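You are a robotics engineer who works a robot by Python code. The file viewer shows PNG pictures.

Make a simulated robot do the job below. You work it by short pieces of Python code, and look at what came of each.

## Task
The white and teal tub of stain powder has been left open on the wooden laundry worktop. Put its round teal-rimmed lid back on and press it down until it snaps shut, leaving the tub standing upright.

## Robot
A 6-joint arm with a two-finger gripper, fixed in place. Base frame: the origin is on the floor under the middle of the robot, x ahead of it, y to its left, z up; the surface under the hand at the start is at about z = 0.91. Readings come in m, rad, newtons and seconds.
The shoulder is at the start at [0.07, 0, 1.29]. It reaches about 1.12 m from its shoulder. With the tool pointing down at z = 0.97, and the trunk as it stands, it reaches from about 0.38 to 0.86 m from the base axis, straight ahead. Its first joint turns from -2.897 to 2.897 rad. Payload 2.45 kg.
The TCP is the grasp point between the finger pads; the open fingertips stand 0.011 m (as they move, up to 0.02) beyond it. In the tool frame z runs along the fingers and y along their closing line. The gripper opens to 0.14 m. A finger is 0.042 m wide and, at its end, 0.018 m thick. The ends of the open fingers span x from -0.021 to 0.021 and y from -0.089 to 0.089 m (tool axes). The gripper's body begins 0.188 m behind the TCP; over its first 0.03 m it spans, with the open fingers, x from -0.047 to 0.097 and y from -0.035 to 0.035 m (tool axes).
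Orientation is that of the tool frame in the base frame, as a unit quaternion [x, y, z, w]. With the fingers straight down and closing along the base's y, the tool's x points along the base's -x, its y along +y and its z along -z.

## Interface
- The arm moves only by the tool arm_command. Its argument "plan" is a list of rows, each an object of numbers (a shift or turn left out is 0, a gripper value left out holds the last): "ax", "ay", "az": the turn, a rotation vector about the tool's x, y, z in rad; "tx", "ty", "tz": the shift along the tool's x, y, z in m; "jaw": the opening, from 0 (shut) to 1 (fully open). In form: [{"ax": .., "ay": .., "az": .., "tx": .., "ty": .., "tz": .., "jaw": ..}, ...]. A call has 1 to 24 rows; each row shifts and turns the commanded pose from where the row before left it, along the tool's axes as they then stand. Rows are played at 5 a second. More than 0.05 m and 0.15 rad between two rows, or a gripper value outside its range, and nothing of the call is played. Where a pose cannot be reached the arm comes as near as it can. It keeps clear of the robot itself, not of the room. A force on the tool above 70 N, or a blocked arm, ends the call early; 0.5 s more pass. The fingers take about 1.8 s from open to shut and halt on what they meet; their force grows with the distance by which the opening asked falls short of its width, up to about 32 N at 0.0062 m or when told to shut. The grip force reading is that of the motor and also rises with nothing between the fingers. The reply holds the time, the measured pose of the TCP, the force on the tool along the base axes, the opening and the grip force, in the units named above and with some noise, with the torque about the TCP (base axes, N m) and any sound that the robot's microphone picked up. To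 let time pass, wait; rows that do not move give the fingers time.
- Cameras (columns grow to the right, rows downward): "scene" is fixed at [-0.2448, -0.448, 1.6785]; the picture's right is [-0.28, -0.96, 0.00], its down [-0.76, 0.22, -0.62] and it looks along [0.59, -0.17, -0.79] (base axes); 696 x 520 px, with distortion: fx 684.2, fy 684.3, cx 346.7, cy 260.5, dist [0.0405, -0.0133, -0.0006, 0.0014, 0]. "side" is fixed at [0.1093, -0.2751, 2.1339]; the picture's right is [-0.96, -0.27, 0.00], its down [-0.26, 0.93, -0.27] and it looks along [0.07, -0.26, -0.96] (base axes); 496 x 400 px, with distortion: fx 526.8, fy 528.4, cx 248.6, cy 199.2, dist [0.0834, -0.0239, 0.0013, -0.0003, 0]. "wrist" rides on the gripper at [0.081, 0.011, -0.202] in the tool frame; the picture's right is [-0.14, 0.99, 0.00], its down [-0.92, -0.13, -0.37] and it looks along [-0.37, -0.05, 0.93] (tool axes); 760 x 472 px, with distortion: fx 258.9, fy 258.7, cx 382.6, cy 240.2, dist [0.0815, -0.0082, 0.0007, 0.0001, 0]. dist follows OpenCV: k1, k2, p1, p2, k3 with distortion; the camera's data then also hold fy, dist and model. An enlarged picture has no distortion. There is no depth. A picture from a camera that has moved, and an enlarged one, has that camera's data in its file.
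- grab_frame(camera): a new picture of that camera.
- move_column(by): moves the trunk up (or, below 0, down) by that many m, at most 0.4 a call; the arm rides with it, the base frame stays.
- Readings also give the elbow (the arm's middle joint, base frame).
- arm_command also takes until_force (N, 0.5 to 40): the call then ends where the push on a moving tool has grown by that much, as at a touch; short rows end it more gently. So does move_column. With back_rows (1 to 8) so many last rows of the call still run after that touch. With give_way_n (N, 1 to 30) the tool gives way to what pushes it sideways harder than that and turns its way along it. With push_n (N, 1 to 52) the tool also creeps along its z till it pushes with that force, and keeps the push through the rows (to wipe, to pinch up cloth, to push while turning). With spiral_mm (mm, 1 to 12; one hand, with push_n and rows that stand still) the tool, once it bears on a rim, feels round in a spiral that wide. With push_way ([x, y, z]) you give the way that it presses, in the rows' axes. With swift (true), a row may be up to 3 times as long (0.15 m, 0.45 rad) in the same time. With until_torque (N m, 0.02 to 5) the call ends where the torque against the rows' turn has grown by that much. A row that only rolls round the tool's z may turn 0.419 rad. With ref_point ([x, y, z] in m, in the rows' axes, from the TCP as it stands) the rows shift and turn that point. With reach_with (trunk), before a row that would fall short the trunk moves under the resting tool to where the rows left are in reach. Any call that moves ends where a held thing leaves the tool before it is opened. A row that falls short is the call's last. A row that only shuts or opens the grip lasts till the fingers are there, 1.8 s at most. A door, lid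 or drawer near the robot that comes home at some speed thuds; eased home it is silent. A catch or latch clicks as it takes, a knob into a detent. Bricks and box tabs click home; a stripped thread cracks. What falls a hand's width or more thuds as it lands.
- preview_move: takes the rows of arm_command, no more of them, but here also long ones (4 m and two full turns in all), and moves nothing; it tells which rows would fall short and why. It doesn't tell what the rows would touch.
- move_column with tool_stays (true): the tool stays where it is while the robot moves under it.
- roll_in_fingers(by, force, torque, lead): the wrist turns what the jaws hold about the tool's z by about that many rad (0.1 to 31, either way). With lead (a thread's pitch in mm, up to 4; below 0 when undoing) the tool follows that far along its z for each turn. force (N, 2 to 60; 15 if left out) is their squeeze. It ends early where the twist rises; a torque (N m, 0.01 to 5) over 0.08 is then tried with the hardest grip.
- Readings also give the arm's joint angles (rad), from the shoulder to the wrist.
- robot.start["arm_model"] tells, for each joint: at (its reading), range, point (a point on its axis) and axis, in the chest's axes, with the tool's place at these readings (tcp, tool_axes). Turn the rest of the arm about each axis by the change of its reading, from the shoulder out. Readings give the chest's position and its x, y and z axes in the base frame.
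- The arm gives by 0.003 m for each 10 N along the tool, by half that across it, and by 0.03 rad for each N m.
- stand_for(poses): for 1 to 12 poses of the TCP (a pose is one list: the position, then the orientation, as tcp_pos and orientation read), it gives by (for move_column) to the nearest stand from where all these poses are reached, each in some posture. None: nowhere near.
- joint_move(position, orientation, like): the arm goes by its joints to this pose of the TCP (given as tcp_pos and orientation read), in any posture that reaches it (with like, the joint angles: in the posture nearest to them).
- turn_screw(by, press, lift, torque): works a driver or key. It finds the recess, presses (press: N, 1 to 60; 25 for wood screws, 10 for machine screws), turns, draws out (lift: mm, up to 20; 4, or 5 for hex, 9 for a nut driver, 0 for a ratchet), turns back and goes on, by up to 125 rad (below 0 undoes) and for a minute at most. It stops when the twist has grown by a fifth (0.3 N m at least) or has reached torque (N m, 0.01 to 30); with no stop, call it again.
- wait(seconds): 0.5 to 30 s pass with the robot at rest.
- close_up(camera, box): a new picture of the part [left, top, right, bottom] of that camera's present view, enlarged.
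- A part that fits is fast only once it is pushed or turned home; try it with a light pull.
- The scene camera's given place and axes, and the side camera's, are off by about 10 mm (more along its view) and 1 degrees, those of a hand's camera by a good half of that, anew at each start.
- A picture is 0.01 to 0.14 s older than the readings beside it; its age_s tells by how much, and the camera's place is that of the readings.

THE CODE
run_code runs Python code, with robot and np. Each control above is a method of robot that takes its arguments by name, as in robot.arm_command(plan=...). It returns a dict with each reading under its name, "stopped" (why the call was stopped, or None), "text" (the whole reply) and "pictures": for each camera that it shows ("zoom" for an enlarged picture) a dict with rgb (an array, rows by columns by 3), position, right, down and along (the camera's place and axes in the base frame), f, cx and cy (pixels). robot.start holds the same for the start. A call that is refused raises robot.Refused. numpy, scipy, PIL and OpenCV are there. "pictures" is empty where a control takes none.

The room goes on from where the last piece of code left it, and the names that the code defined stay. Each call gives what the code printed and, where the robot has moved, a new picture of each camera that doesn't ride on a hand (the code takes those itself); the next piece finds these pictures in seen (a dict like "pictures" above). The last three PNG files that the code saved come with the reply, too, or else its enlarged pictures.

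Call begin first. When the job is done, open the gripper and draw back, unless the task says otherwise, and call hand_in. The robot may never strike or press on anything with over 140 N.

Request:
begin()

```text
The code runs in /workdir/runs/start0.
time_s: 0.0
tcp_pos: [0.3546, -0.4982, 1.2586]
orientation: [0.0, 1.0, 0.0, -0.001]
contact_force: [-0.6, 0.4, 0.0]
moment: [0.02, 0.0, 0.01]
gripper_width: 0.14
gripper_force: 0.0
joint angles: [1.054, 0.391, 0.0, 1.492, 0.0, 1.258, -1.054]
elbow: [0.1662, -0.1674, 1.6615]
trunk travel left (down, up): [-0.1, 0.13]
chest position: [0.0407, -0.0004, 1.2903]
chest axes: [[1.0, 0.0004, 0.0], [-0.0004, 1.0, 0.0], [0.0, 0.0, 1.0]]
at 0 s; pictures: scene, side
```

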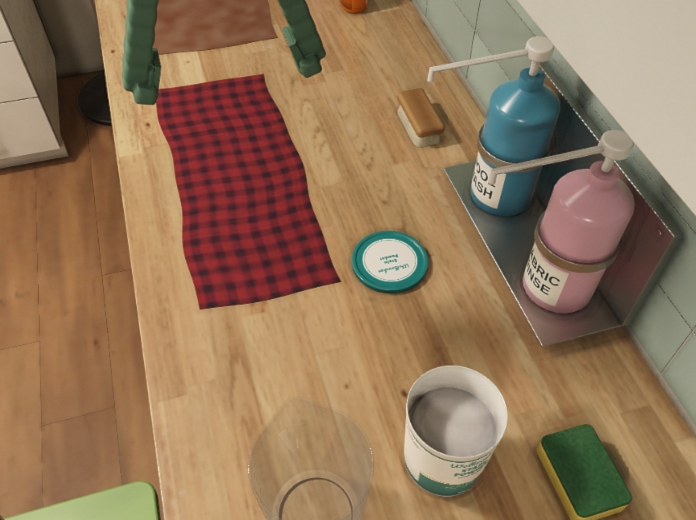

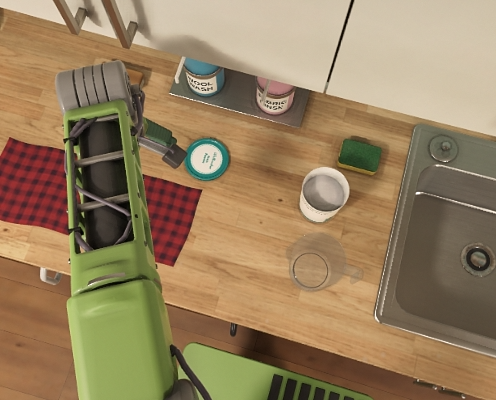

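```python
import cv2, json
from PIL import Image
print({k:v for k,v in robot.start.items() if k not in('pictures','text')})
for c,p in robot.start['pictures'].items():
    print(c,{k:v for k,v in p.items() if k!='rgb'})
r=robot.grab_frame(camera='wrist')
print(r['text'])
w0=r['pictures']['wrist']; print({k:v for k,v in w0.items() if k!='rgb'})
Image.fromarray(w0['rgb']).save('w0.png')
z1=robot.close_up(camera='scene',box=[330,210,450,310])['pictures']['zoom']
z2=robot.close_up(camera='scene',box=[370,350,550,510])['pictures']['zoom']
print({k:v for k,v in z1.items() if k!='rgb'},z1['rgb'].shape)
Image.fromarray(z1['rgb']).save('z1.png');Image.fromarray(z2['rgb']).save('z2.png')
```

```text
{'stopped': None, 'time_s': 0.0, 'tcp_pos': [0.3546, -0.4982, 1.2586], 'orientation': [0.0, 1.0, 0.0, -0.001], 'contact_force': [-0.6, 0.4, 0.0], 'moment': [0.02, 0.0, 0.01], 'gripper_width': 0.14, 'gripper_force': 0.0, 'joint angles': [1.054, 0.391, 0.0, 1.492, 0.0, 1.258, -1.054], 'elbow': [0.1662, -0.1674, 1.6615], 'trunk travel left (down, up)': [-0.1, 0.13], 'chest position': [0.0407, -0.0004, 1.2903], 'chest axes': [[1.0, 0.0004, 0.0], [-0.0004, 1.0, 0.0], [0.0, 0.0, 1.0]], 'arm_model': {'at': [1.05383, 0.39165, 0.0, 1.49191, 0.0, 1.25803, -1.05435], 'range': [[-2.86234, 2.86234], [-1.46608, 2.05949], [0.0, 0.0], [0.03491, 2.56563], [-2.86234, 2.86234], [-2.00713, 2.00713], [-3.00197, 3.00197]], 'point': [[0.03, 0.0, -0.175], [0.03, 0.0, 0.0], [0.0535, -0.0414, 0.1154], [0.1268, -0.1702, 0.3692], [0.1906, -0.2826, 0.3695], [0.3134, -0.4986, 0.2892], [0.3134, -0.4986, 0.2192]], 'axis': [[0.0, 0.0, -1.0], [0.8694, 0.4942, 0.0], [0.0, 0.0, 0.0], [0.8694, 0.4942, 0.0], [0.4702, -0.8272, -0.3076], [0.8693, 0.4942, -0.0001], [0.0, -0.0001, -1.0]], 'slides': [False, False, False, False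, False, False, False], 'tcp': [0.3134, -0.4986, -0.0308], 'tool_axes': [[-1.0, -0.0005, 0.0], [-0.0005, 1.0, -0.0001], [0.0, -0.0001, -1.0]]}}
scene {'position': array([-0.2448, -0.448 ,  1.6785]), 'right': array([-0.2785, -0.9604,  0.    ]), 'down': array([-0.7557,  0.2191, -0.6171]), 'along': array([ 0.5927, -0.1719, -0.7869]), 'f': 684.2, 'cx': 346.7, 'cy': 260.5, 'fy': 684.3, 'dist': array([ 0.0405, -0.0133, -0.0006,  0.0014,  0.    ]), 'model': 'radial', 'age_s': 0.015}
wrist {'position': array([ 0.2731, -0.4875,  1.461 ]), 'right': array([0.1367, 0.9906, 0.    ]), 'down': array([ 0.9206, -0.1271,  0.3694]), 'along': array([ 0.3659, -0.0504, -0.9293]), 'f': 258.9, 'cx': 382.6, 'cy': 240.2, 'fy': 258.7, 'dist': array([ 0.0815, -0.0082,  0.0007,  0.0001,  0.    ]), 'model': 'radial', 'age_s': 0.014}
side {'position': array([ 0.1093, -0.2751,  2.1339]), 'right': array([-0.9621, -0.2727,  0.    ]), 'down': array([-0.2623,  0.9253, -0.2738]), 'along': array([ 0.0747, -0.2634, -0.9618]), 'f': 526.8, 'cx': 248.6, 'cy': 199.2, 'fy': 528.4, 'dist': array([ 0.0834, -0.0239,  0.0013, -0.0003,  0.    ]), 'model': 'radial', 'age_s': 0.041}
taken
{'position': array([ 0.2731, -0.4875,  1.461 ]), 'right': array([0.1367, 0.9906, 0.    ]), 'down': array([ 0.9206, -0.1271,  0.3694]), 'along': array([ 0.3659, -0.0504, -0.9293]), 'f': 258.9, 'cx': 382.6, 'cy': 240.2, 'fy': 258.7, 'dist': array([ 0.0815, -0.0082,  0.0007,  0.0001,  0.    ]), 'model': 'radial', 'age_s': 0.014}
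{'position': array([-0.2448, -0.448 ,  1.6785]), 'right': array([-0.2785, -0.9604,  0.    ]), 'down': array([-0.7557,  0.2191, -0.6171]), 'along': array([ 0.5927, -0.1719, -0.7869]), 'f': 3541.6, 'cx': 124.3, 'cy': 261.0, 'age_s': 0.015} (517, 696, 3)
at 0 s; pictures: w0.png, z1.png, z2.png
```

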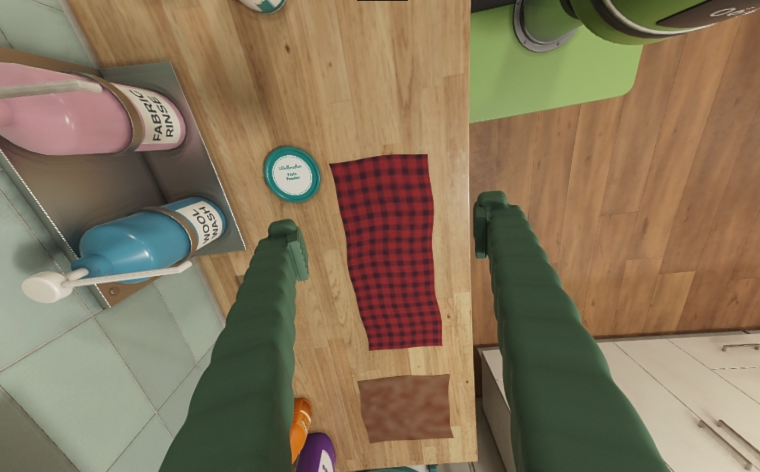

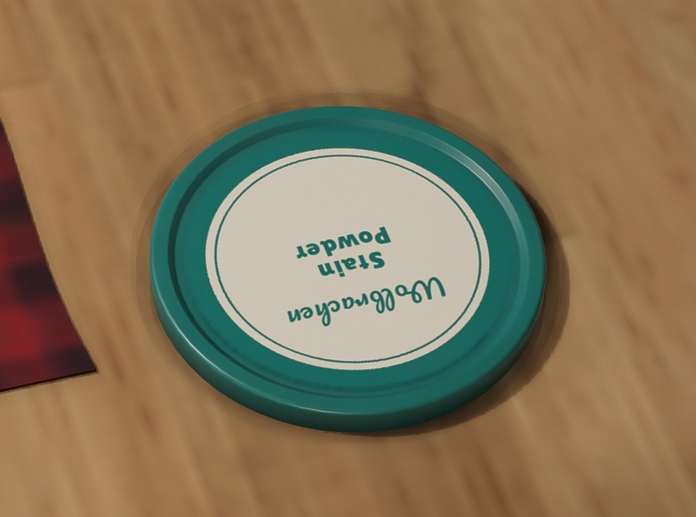

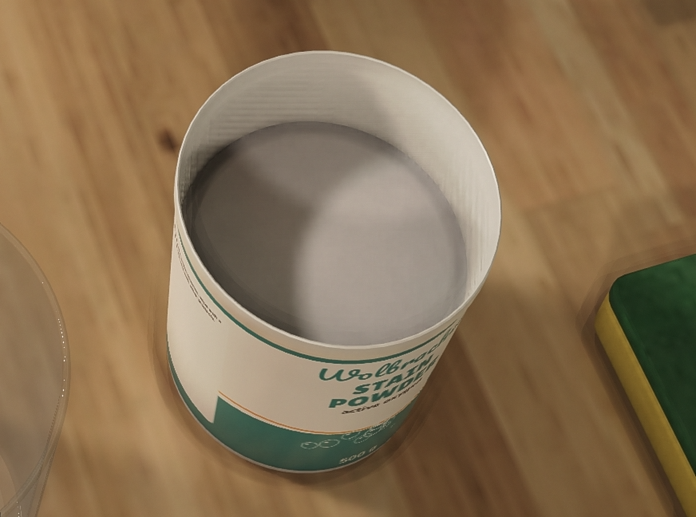

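```python
from scipy.spatial.transform import Rotation as Rot
from scipy.optimize import least_squares
def K_(p): return np.array([[p['f'],0,p['cx']],[0,p.get('fy',p['f']),p['cy']],[0,0,1.]])
def Rc(p): return np.array([p['right'],p['down'],p['along']],float)
def ray(p,u,v):
    d=p.get('dist',np.zeros(5))
    n=cv2.undistortPoints(np.array([[[u,v]]],float),K_(p),np.array(d,float))[0,0]
    r=Rc(p).T@np.array([n[0],n[1],1.]); return r/np.linalg.norm(r)
def onz(p,u,v,z):
    r=ray(p,u,v); o=np.array(p['position']); return o+r*(z-o[2])/r[2]
def proj(p,X):
    X=np.atleast_2d(X).astype(float)
    c=(X-p['position'])@Rc(p).T
    return cv2.projectPoints(c,np.zeros(3),np.zeros(3),K_(p),np.array(p.get('dist',np.zeros(5)),float))[0][:,0]
def tri(obs):
    A=np.zeros((3,3));b=np.zeros(3)
    for p,u,v in obs:
        r=ray(p,u,v);M=np.eye(3)-np.outer(r,r);A+=M;b+=M@p['position']
    return np.linalg.solve(A,b)
S=robot.start['pictures'];sc=S['scene'];sd=S['side']
print('lid',tri([(sc,390.5,260),(sd,207,158),(w0,292,173)]))
for p,u,v in [(sc,390.5,260),(sd,207,158),(w0,292,173)]: print(onz(p,u,v,0.92))
print('tub top',tri([(sc,457,411),(sd,325.5,189)]))
print('lid d',np.linalg.norm(onz(sc,352,260,.92)-onz(sc,430,262,.92)))
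print('jug top',tri([(sc,311,467),(sd,317,261)]))
print('jug bottom',onz(sd,310,271,.91))
print('tub d',np.linalg.norm(onz(sc,406,410,1.03)-onz(sc,508,412,1.03)))
z=robot.close_up(camera='side',box=[270,130,400,300])['pictures']['zoom'];Image.fromarray(z['rgb']).save('z1.png')
for nm,u,v in [('tray corner',543,345),('tray corner2',446,168),('sponge',585,470)]: print(nm,onz(sc,u,v,.92))
print('nozzle pink',tri([(sc,495,180),(w0,100,88)]), 'nozzle blue',tri([(sc,431,72),(w0,190,265)]))
```

```text
lid [ 0.32459216 -0.68209973  0.90442867]
[ 0.31017833 -0.67321489  0.92      ]
[ 0.33007331 -0.68037331  0.92      ]
[ 0.31688203 -0.67749604  0.92      ]
tub top [ 0.0374514  -0.65467238  0.9982324 ]
lid d 0.10960690373823714
jug top [ 0.01756848 -0.48879812  1.00878536]
jug bottom [ 0.02028919 -0.48310884  0.91      ]
tub d 0.10401281010871417
tray corner [ 0.12463903 -0.81647789  0.92      ]
tray corner2 [ 0.46047534 -0.81501291  0.92      ]
sponge [-0.03684731 -0.78800523  0.92      ]
nozzle pink [ 0.20267782 -0.74073273  1.16500024] nozzle blue [ 0.38747187 -0.7372663   1.16938289]
at 0 s; pictures: z1.png
```

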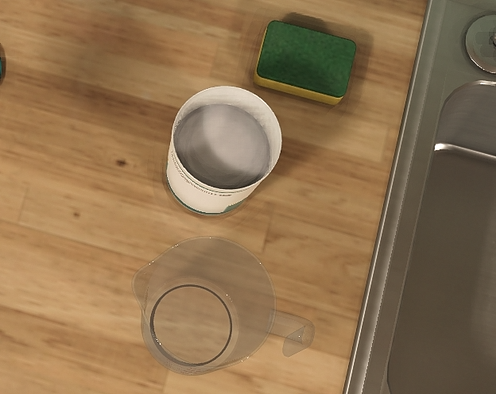

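```python
Image.fromarray(sc['rgb']).resize((1392,1040)).save('a.png');Image.fromarray(sd['rgb']).resize((1240,1000)).save('b.png')
def plane(p,a,b):
    n=np.cross(ray(p,*a),ray(p,*b));n/=np.linalg.norm(n);return n,n@p['position']
n1,d1=plane(sc,(510,0),(696,197));n2,d2=plane(sd,(135,45),(496,137))
for x in (0,.2,.4):
    print(x,np.linalg.solve(np.array([n1,n2,[1,0,0]]),[d1,d2,x]))
```

```text
0 [ 0.         -0.62524526  1.47875799]
0.2 [ 0.2        -0.64435544  1.44378143]
0.4 [ 0.4        -0.66346563  1.40880487]
at 0 s; pictures: a.png, b.png
```

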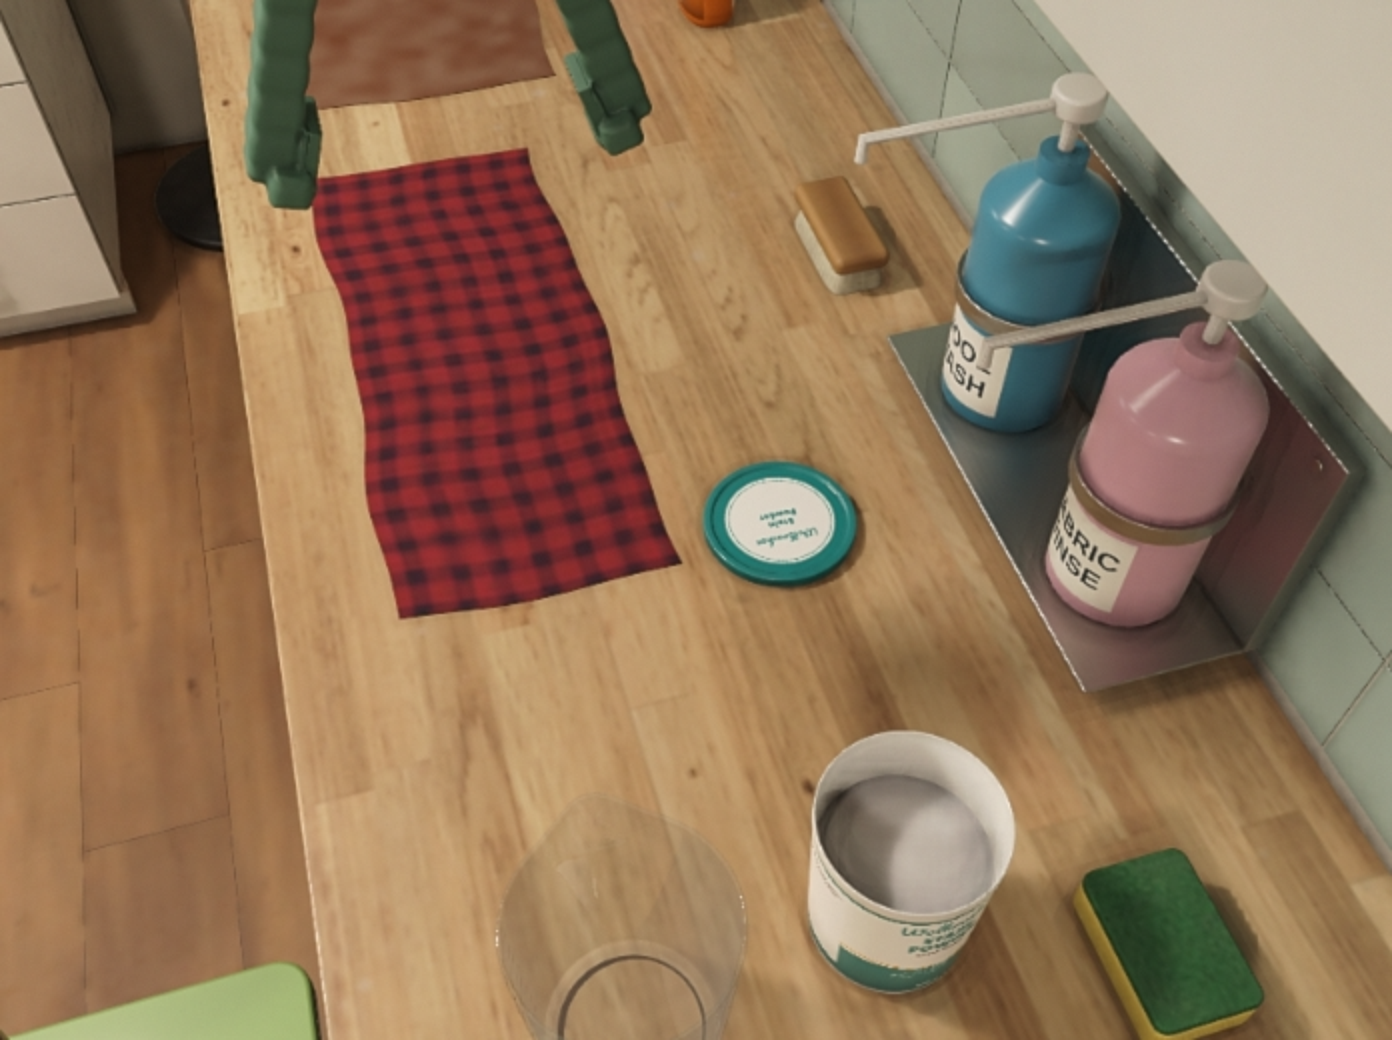

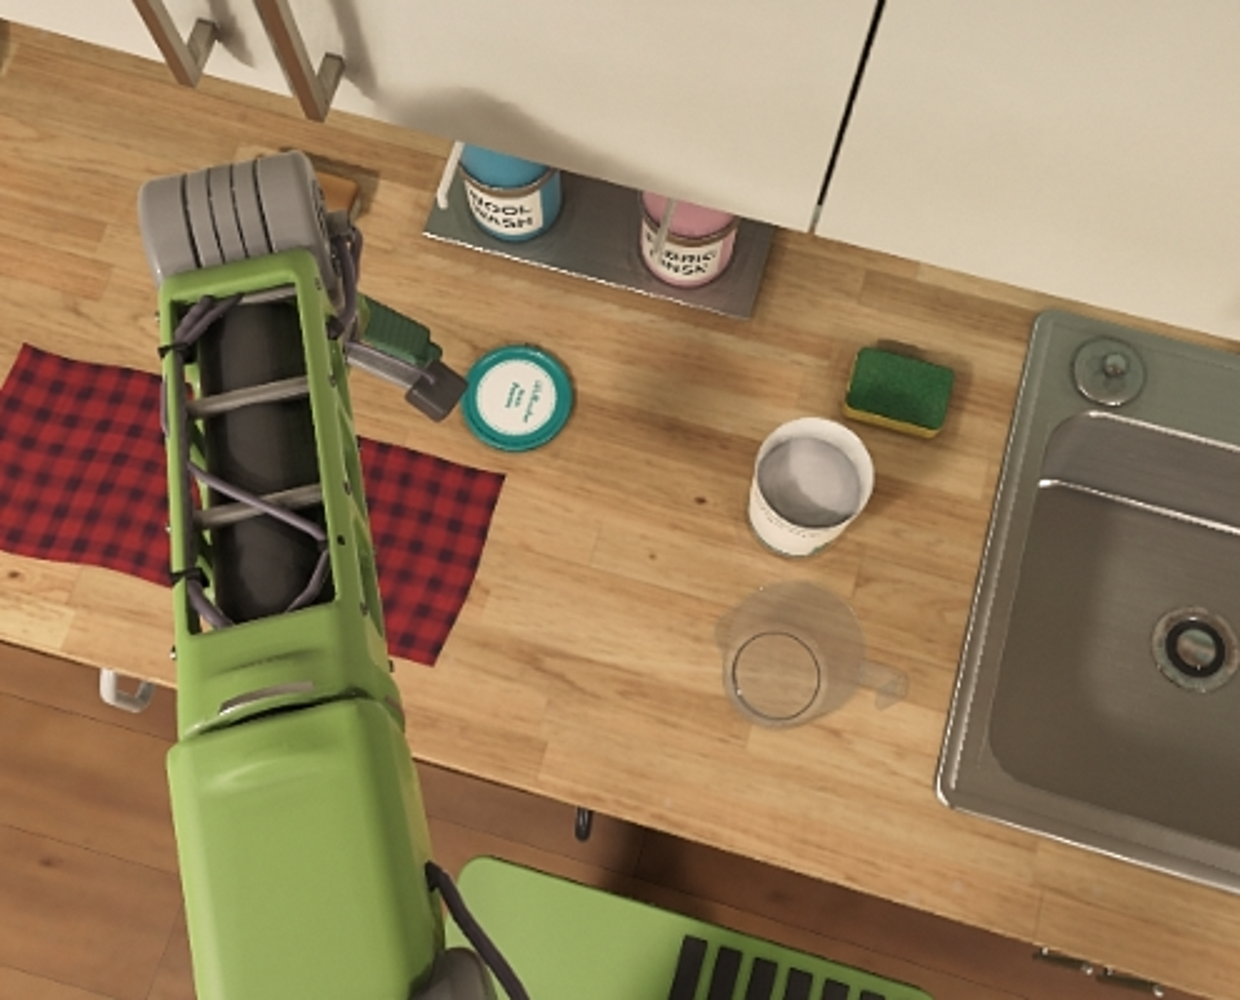

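```python
def edge(p,cols,r0):
    g=p['rgb'].astype(float);out=[]
    for c in cols:
        v=r0(c);lo=max(int(v-8),0);hi=int(v+8)
        s=g[lo:hi,c].sum(1);d=np.diff(s);i=np.argmin(d);out.append((c,lo+i+.5))
    return out
e1=edge(sc,range(525,695,12),lambda c:(c-512)*200/184)
e2=edge(sd,list(range(5,50,10))+list(range(150,495,20)),lambda c:8+c*128/496)
print(e1,e2)
def yz(p,e):
    r=np.array([ray(p,*q) for q in e]);return r[:,1]/r[:,2]
a=yz(sc,e1);b=yz(sd,e2);print(a.round(3),b.round(3))
a=np.median(a);b=np.median(b)
print(np.linalg.solve([[1,-a],[1,-b]],[sc['position'][1]-a*sc['position'][2],sd['position'][1]-b*sd['position'][2]]))
print('handle tips',[ray(sd,u,v) for u,v in [(127,47),(76,33)]])
```

```text
[(525, np.float64(10.5)), (537, np.float64(25.5)), (549, np.float64(39.5)), (561, np.float64(54.5)), (573, np.float64(68.5)), (585, np.float64(83.5)), (597, np.float64(97.5)), (609, np.float64(111.5)), (621, np.float64(121.5)), (633, np.float64(125.5)), (645, np.float64(138.5)), (657, np.float64(149.5)), (669, np.float64(172.5)), (681, np.float64(177.5)), (693, np.float64(191.5))] [(5, np.float64(8.5)), (15, np.float64(10.5)), (25, np.float64(13.5)), (35, np.float64(16.5)), (45, np.float64(18.5)), (150, np.float64(47.5)), (170, np.float64(43.5)), (190, np.float64(58.5)), (210, np.float64(63.5)), (230, np.float64(68.5)), (250, np.float64(74.5)), (270, np.float64(79.5)), (290, np.float64(84.5)), (310, np.float64(89.5)), (330, np.float64(94.5)), (350, np.float64(99.5)), (370, np.float64(104.5)), (390, np.float64(109.5)), (410, np.float64(115.5)), (430, np.float64(119.5)), (450, np.float64(124.5)), (470, np.float64(129.5)), (490, np.float64(134.5))]
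[0.886 0.886 0.888 0.888 0.89  0.89  0.892 0.893 0.901 0.919 0.922 0.928
 0.914 0.929 0.929] [0.539 0.541 0.54  0.54  0.541 0.539 0.56  0.538 0.538 0.539 0.537 0.537
 0.537 0.537 0.538 0.538 0.538 0.537 0.535 0.537 0.537 0.537 0.536]
[-0.62850509  1.4764317 ]
handle tips [array([ 0.34690622, -0.43683441, -0.8299589 ]), array([ 0.42580062, -0.42199788, -0.80038217])]
at 0 s; pictures: none, as the robot has not moved
```

```python
state={'r':robot.start}
def pose(r=None):
    r=r or state['r']; return np.array(r['tcp_pos']),Rot.from_quat(r['orientation'])
def brief(r):
    print('t',r['time_s'],'stop',r['stopped'],'pos',r['tcp_pos'],'q',r['orientation'],'F',r['contact_force'],'M',r['moment'],'w',r['gripper_width'],'gf',r['gripper_force'],'elbow',r.get('elbow'))
    for l in r['text'].split('\n'):
        if 'sound' in l.lower() or 'hear' in l.lower() or 'click' in l.lower(): print('  ',l)
def Rdown(yaw=0,lean=0):
    # yaw 0: tool x=+y base, tool y=+x base ; lean>0: wrist toward the robot
    R0=Rot.from_matrix(np.array([[0,1,0],[1,0,0],[0,0,-1.]]).T)
    return Rot.from_rotvec([-lean,0,0])*Rot.from_rotvec([0,0,yaw])*R0
def rows_to(p,R,step=0.03,astep=0.12,start=None):
    p0,R0=start or pose()
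    p=np.array(p,float);rv=(R0.inv()*R).as_rotvec()
    n=max(1,int(np.ceil(np.linalg.norm(p-p0)/step)),int(np.ceil(np.linalg.norm(rv)/astep)))
    rows=[]
    for i in range(n):
        Ri=R0*Rot.from_rotvec(rv*i/n)
        t=Ri.inv().apply((p-p0)/n);a=rv/n
        rows.append(dict(tx=float(t[0]),ty=float(t[1]),tz=float(t[2]),ax=float(a[0]),ay=float(a[1]),az=float(a[2])))
    return rows
def cmd(rows,quiet=False,**k):
    r=robot.arm_command(plan=rows,**k);state['r']=r
    if not quiet: brief(r)
    return r
def go(p,R,step=0.03,astep=0.12,quiet=False,**k):
    rows=rows_to(p,R,step,astep)
    for i in range(0,len(rows),24):
        r=cmd(rows[i:i+24],quiet=quiet,**k)
        if r['stopped']: break
    return r
views=[]
def snap(name=None):
    r=robot.grab_frame(camera='wrist');p=r['pictures']['wrist']
    p['tcp']=pose()[0];p['R']=pose()[1]
    views.append(p)
    if name: Image.fromarray(p['rgb']).resize((1520,944),Image.LANCZOS).save(name)
    return p
r=robot.move_column(by=-0.095);state['r']=r;print(r['text'])
print(robot.preview_move(plan=rows_to([0.32,-0.53,1.10],Rdown()))['text'])
r=go([0.32,-0.53,1.10],Rdown());print(r['text'])
snap('w.png');
```

```text
time_s: 1.7
tcp_pos: [0.3532, -0.4986, 1.166]
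orientation: [-0.001, 1.0, 0.0, -0.001]
contact_force: [-0.1, -1.0, 0.5]
moment: [-0.01, -0.01, 0.01]
gripper_width: 0.14
gripper_force: 0.0
joint angles: [1.054, 0.391, 0.0, 1.491, 0.0, 1.258, -1.054]
elbow: [0.1671, -0.1679, 1.565]
trunk travel left (down, up): [-0.005, 0.225]
chest position: [0.0404, 0.0, 1.1952]
chest axes: [[1.0, 0.0, 0.0], [0.0, 1.0, 0.0], [0.0, 0.0, 1.0]]
every row is in reach
t 4.9 stop None pos [0.3187, -0.5312, 1.0978] q [0.709, 0.705, 0.0, -0.001] F [-0.1, 0.3, 0.3] M [-0.01, 0.03, -0.01] w 0.14 gf 0.1 elbow [0.166, -0.2028, 1.5489]
time_s: 4.9
tcp_pos: [0.3187, -0.5312, 1.0978]
orientation: [0.709, 0.705, 0.0, -0.001]
contact_force: [-0.1, 0.3, 0.3]
moment: [-0.01, 0.03, -0.01]
gripper_width: 0.14
gripper_force: 0.1
joint angles: [1.133, 0.469, 0.0, 1.55, 0.003, 1.126, 0.443]
elbow: [0.166, -0.2028, 1.5489]
joints allow a turn about the tool's z of: [2.443, -3.316]
trunk travel left (down, up): [-0.005, 0.225]
chest position: [0.0403, -0.0001, 1.1951]
chest axes: [[1.0, 0.0, 0.0001], [0.0, 1.0, 0.0001], [-0.0001, -0.0001, 1.0]]
at 5 s; pictures: scene, side, w.png
```

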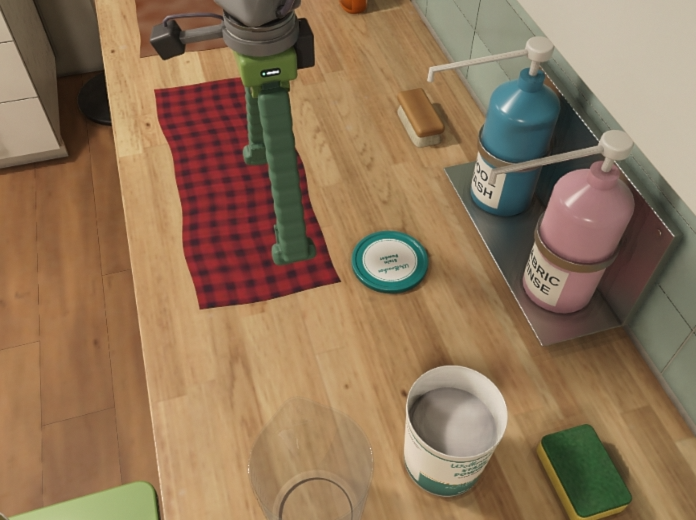

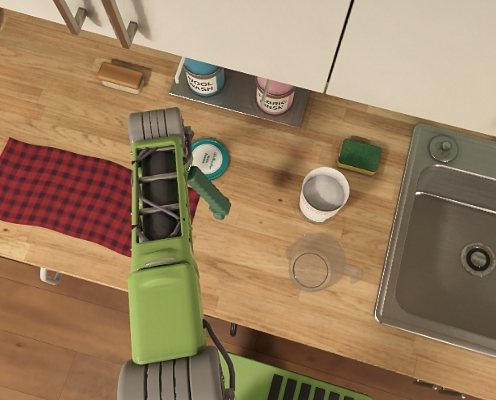

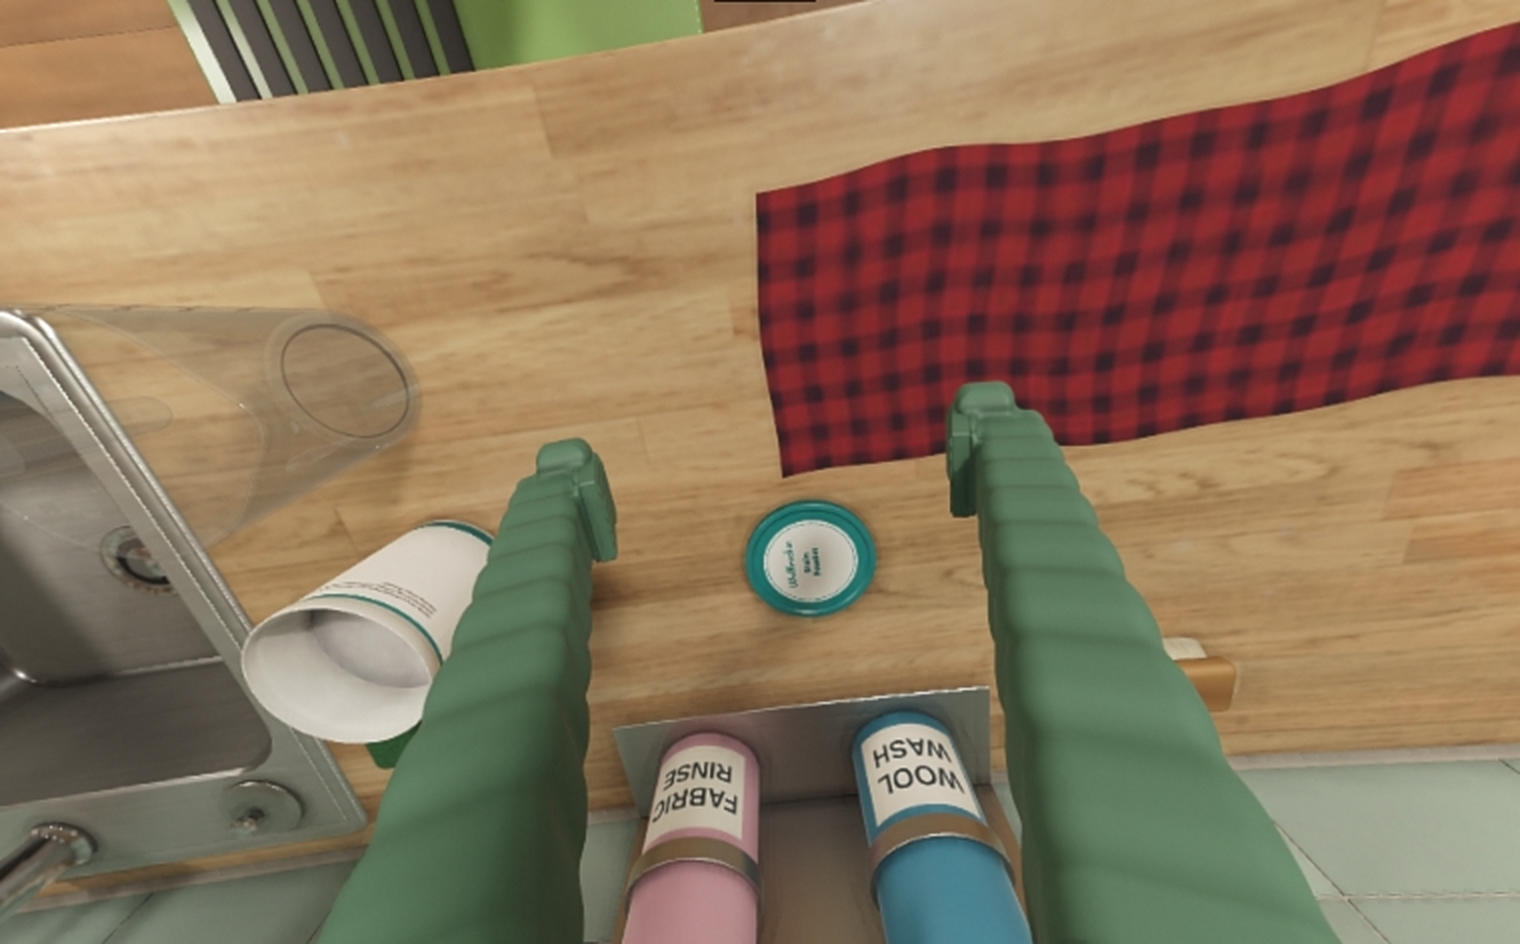

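```python
def zoom(box,name=None,cam='wrist'):
    z=robot.close_up(camera=cam,box=[int(round(b)) for b in box])['pictures']['zoom']
    z['tcp']=pose()[0];z['R']=pose()[1]
    if name: Image.fromarray(z['rgb']).save(name)
    return z
lidz=[zoom([355,240,455,320],'z1.png')]
tubz=[zoom([110,245,260,385],'z2.png')]
print(robot.preview_move(plan=rows_to([0.28,-0.49,1.33],Rdown(0,np.radians(50))))['text'])
r=go([0.28,-0.49,1.33],Rdown(0,np.radians(50)));print(r['joint angles'])
wc=snap('w.png');
```

```text
would fall short: row 8 (row 8: the arm would meet the robot's body; short by 0.018 m and 0.07 rad; the last pose is in reach with the trunk moved by 0.1 m; with reach_with the robot looks for a place from which the rows are in reach)
t 7.0 stop None pos [0.2839, -0.4892, 1.3114] q [0.651, 0.651, -0.273, 0.278] F [-0.8, -0.1, -0.5] M [0.03, -0.01, 0.01] w 0.14 gf 0.1 elbow [0.0425, 0.035, 1.6105]
[0.887, -0.201, 0.0, 2.073, -0.733, 0.733, 1.107]
at 7 s; pictures: scene, side, z1.png, z2.png, w.png
```

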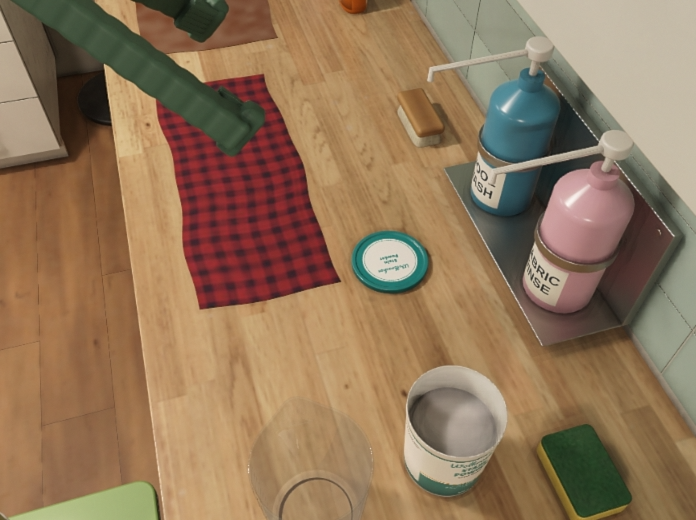

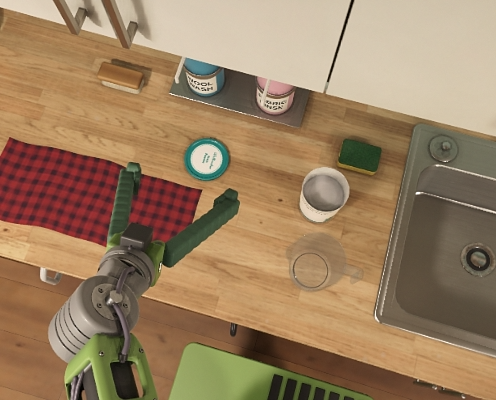

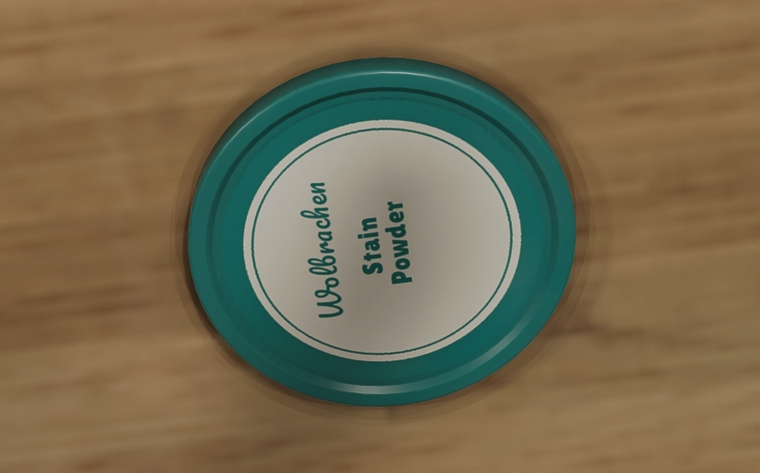

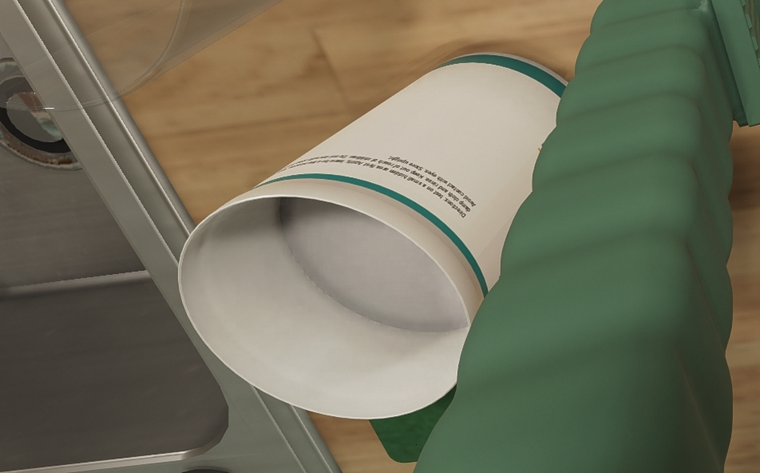

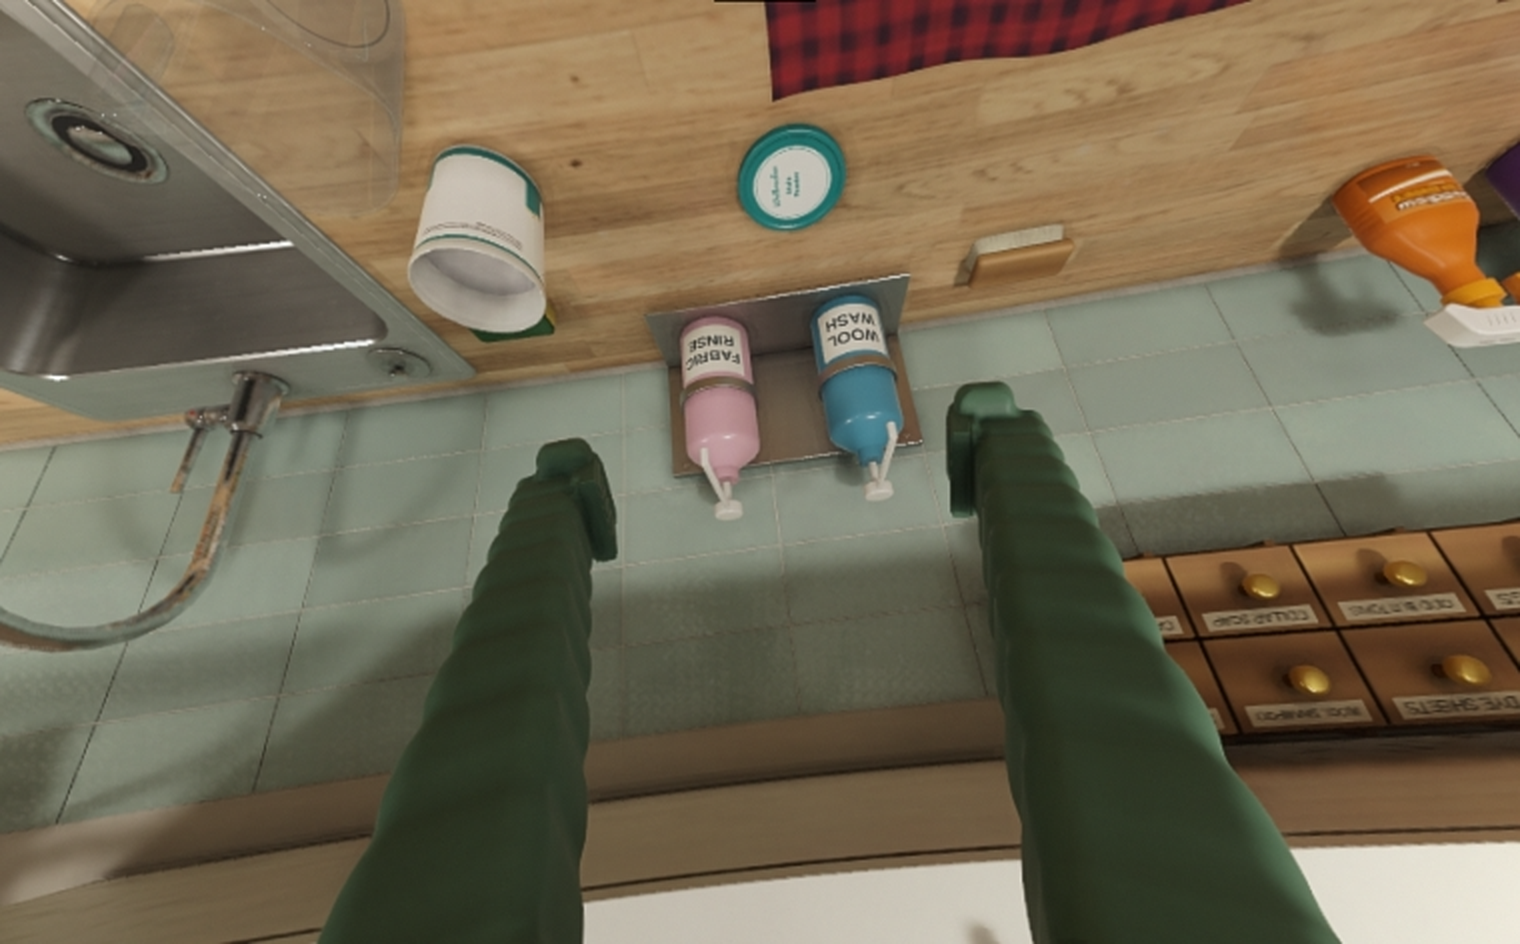

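```python
for u,v in [(295,450),(510,428.5),(750,420.5),(640,423)]:
    r_=ray(wc,u,v);o=wc['position']
    # intersect with side-camera plane y = y0 + b (z-z0)
    t=(sd['position'][1]+b*(o[2]-sd['position'][2])-o[1])/(r_[1]-b*r_[2]);print((o+t*r_).round(3))
print('nozzles',tri([(wc,352,226),(w0,100,88),(sc,495,180)]),tri([(wc,446,213),(w0,190,265),(sc,431,72)]))
lidz.append(zoom([350,55,445,125]));tubz.append(zoom([175,62,305,177],'z2.png'))
rows=rows_to([0.26,-0.54,1.13],Rdown());pv=robot.preview_move(plan=rows)['text'];print(pv)
if 'every row' in pv: r=go([0.26,-0.54,1.13],Rdown());print(r['joint angles'])
```

```text
[ 0.16  -0.628  1.477]
[ 0.384 -0.628  1.477]
[ 0.591 -0.628  1.478]
[ 0.503 -0.628  1.477]
nozzles [ 0.20754014 -0.7435575   1.16321979] [ 0.39363069 -0.74051817  1.1657568 ]
every row is in reach
t 9.4 stop None pos [0.2585, -0.5401, 1.1314] q [0.708, 0.707, -0.002, 0.001] F [0.7, 0.2, 0.0] M [-0.01, -0.01, -0.02] w 0.14 gf 0.1 elbow [0.1353, -0.1898, 1.5601]
[1.236, 0.407, 0.0, 1.555, -0.002, 1.175, 0.337]
at 9 s; pictures: scene, side, z2.png
```

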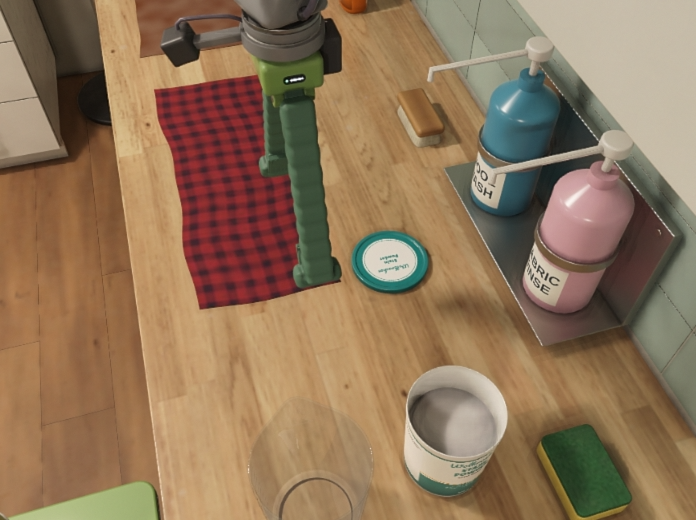

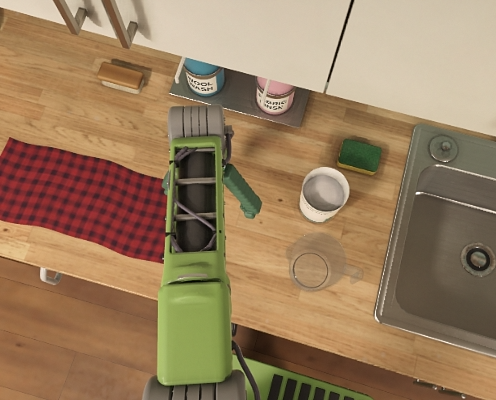

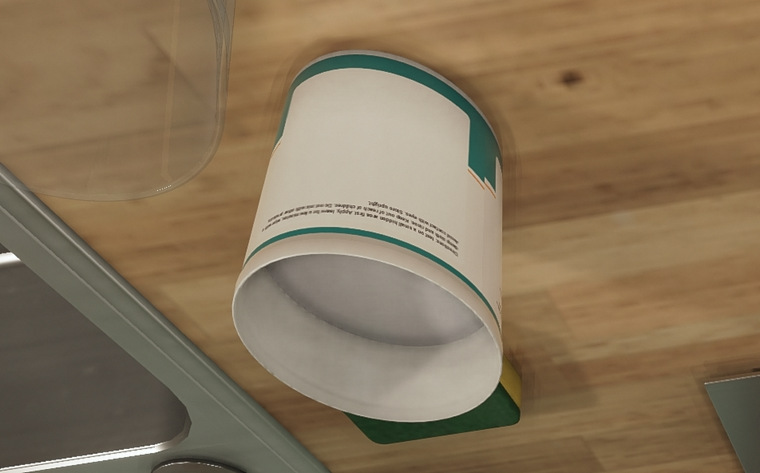

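```python
def circ(c,r,n=360):
    t=np.linspace(0,2*np.pi,n,endpoint=False);return np.array(c)+r*np.c_[np.cos(t),np.sin(t),0*t]
def onz_many(p,uv,z):
    uv=np.array(uv,float)
    n=cv2.undistortPoints(uv[:,None,:],K_(p),np.array(p.get('dist',np.zeros(5)),float))[:,0]
    r=np.c_[n,np.ones(len(n))]@Rc(p);o=np.array(p['position'])
    return o+r*((z-o[2])/r[:,2])[:,None]
def fitc(obs,x0):
    def f(x): return np.concatenate([np.linalg.norm(onz_many(p,uv,x[2])[:,:2]-x[:2],axis=1)-x[3] for p,uv in obs])*1000
    s=least_squares(f,x0,loss='soft_l1',f_scale=.3,x_scale=.001);return s.x,np.std(s.fun)
to=[(tubz[0],[(179,265),(200,220),(280,196),(360,212),(440,265),(470,320),(430,405),(370,419),(280,397),(210,340)]),
    (tubz[1],[(233,308),(260,266),(325,253),(400,266),(470,305),(502,360),(480,405),(410,421),(320,403),(255,360)])]
print(fitc(to,[.04,-.655,1.02,.05]))
def label_pts(z):
    im=z['rgb'].astype(int);R_,G_,B_=im[...,0],im[...,1],im[...,2]
    teal=((G_-R_>18)&(B_-R_>12)).astype(np.uint8)
    teal=cv2.morphologyEx(teal,cv2.MORPH_OPEN,np.ones((3,3),np.uint8))
    cs,h=cv2.findContours(teal,cv2.RETR_CCOMP,cv2.CHAIN_APPROX_NONE)
    i=max(range(len(cs)),key=lambda i:cv2.contourArea(cs[i]))
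    ch=[j for j in range(len(cs)) if h[0][j][3]==i]
    j=max(ch,key=lambda j:cv2.contourArea(cs[j]))
    return cs[j][::4,0].astype(float),cs[i][::4,0].astype(float)
lo=[(z,label_pts(z)[0]) for z in lidz]
print(fitc(lo,[.32,-.68,.92,.035]))
print(fitc([(z,label_pts(z)[1]) for z in lidz],[.32,-.68,.92,.055]))
snap('w.png');
```

```text
(array([ 0.04352308, -0.64232604,  1.03274593,  0.05126773]), np.float64(1.8144529523527915))
(array([ 0.33755074, -0.68931301,  0.89753603,  0.04095477]), np.float64(0.5681943886614716))
(array([ 0.33764158, -0.69212645,  0.89101958,  0.0589459 ]), np.float64(1.0276888067435044))
at 9 s; pictures: w.png
```

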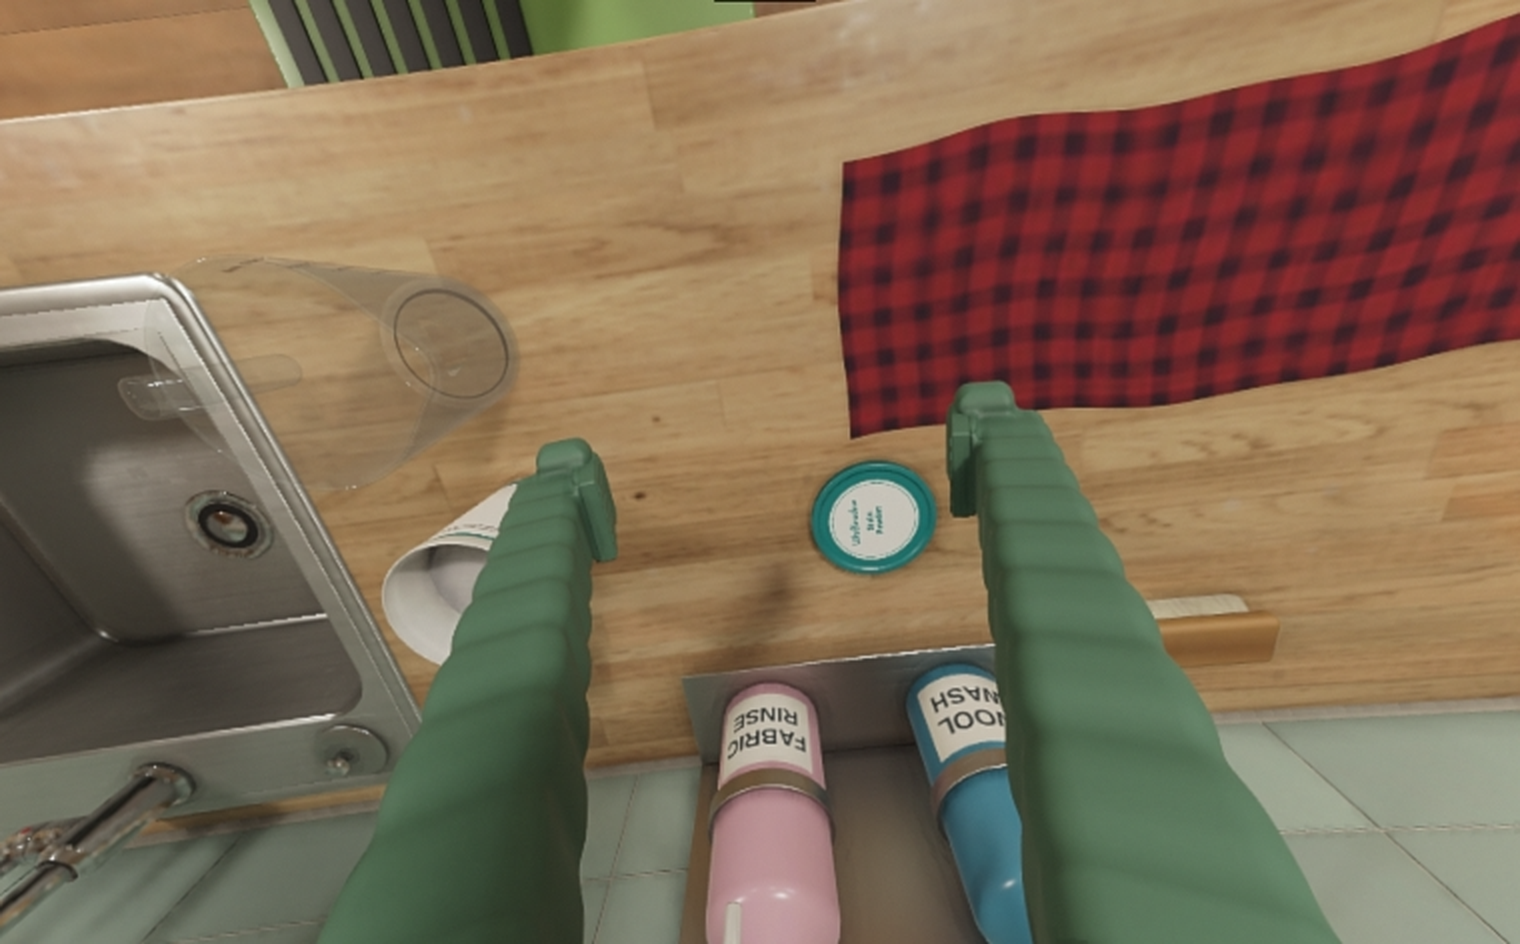

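```python
def zoom_at(c,rad,name=None,margin=1.15):
    p=snap();uv=proj(p,circ(c,rad*margin,36))
    l,t=np.maximum(uv.min(0),0);r_,b_=np.minimum(uv.max(0),[760,472])
    return zoom([l,t,r_,b_],name)
LID=np.array([.33,-.68,.915]);TUB=np.array([.043,-.645,1.03])
lidz.append(zoom_at(LID,.06))
for p,yaw in [([0.36,-0.58,1.04],-50),([0.30,-0.58,1.02],45),([0.33,-0.63,1.0],0)]:
    r=go(p,Rdown(np.radians(yaw)),astep=.14)
    if r['stopped']: break
    r=robot.wait(seconds=.5);state['r']=r
    lidz.append(zoom_at(LID,.06))
Image.fromarray(np.vstack([np.hstack([cv2.resize(z['rgb'],(570,354)) for z in lidz[i:i+2]]) for i in (2,4)])).save('z1.png')
snap('w.png');
```

```text
t 12.0 stop None pos [0.3595, -0.5836, 1.0388] q [0.939, 0.343, 0.003, 0.0] F [1.2, -0.3, 0.2] M [0.03, 0.06, 0.0] w 0.14 gf 0.1 elbow [0.1966, -0.2596, 1.4971]
t 15.4 stop None pos [0.2996, -0.5803, 1.0205] q [0.382, 0.924, -0.002, -0.004] F [-0.2, -0.3, 0.7] M [0.0, 0.0, 0.02] w 0.14 gf 0.1 elbow [0.1748, -0.2564, 1.5114]
t 17.6 stop None pos [0.3297, -0.6308, 0.9997] q [0.706, 0.708, 0.001, 0.002] F [-0.6, 0.1, -0.6] M [-0.02, -0.02, -0.02] w 0.14 gf 0.0 elbow [0.1913, -0.2995, 1.4591]
at 18 s; pictures: scene, side, z1.png, w.png
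```

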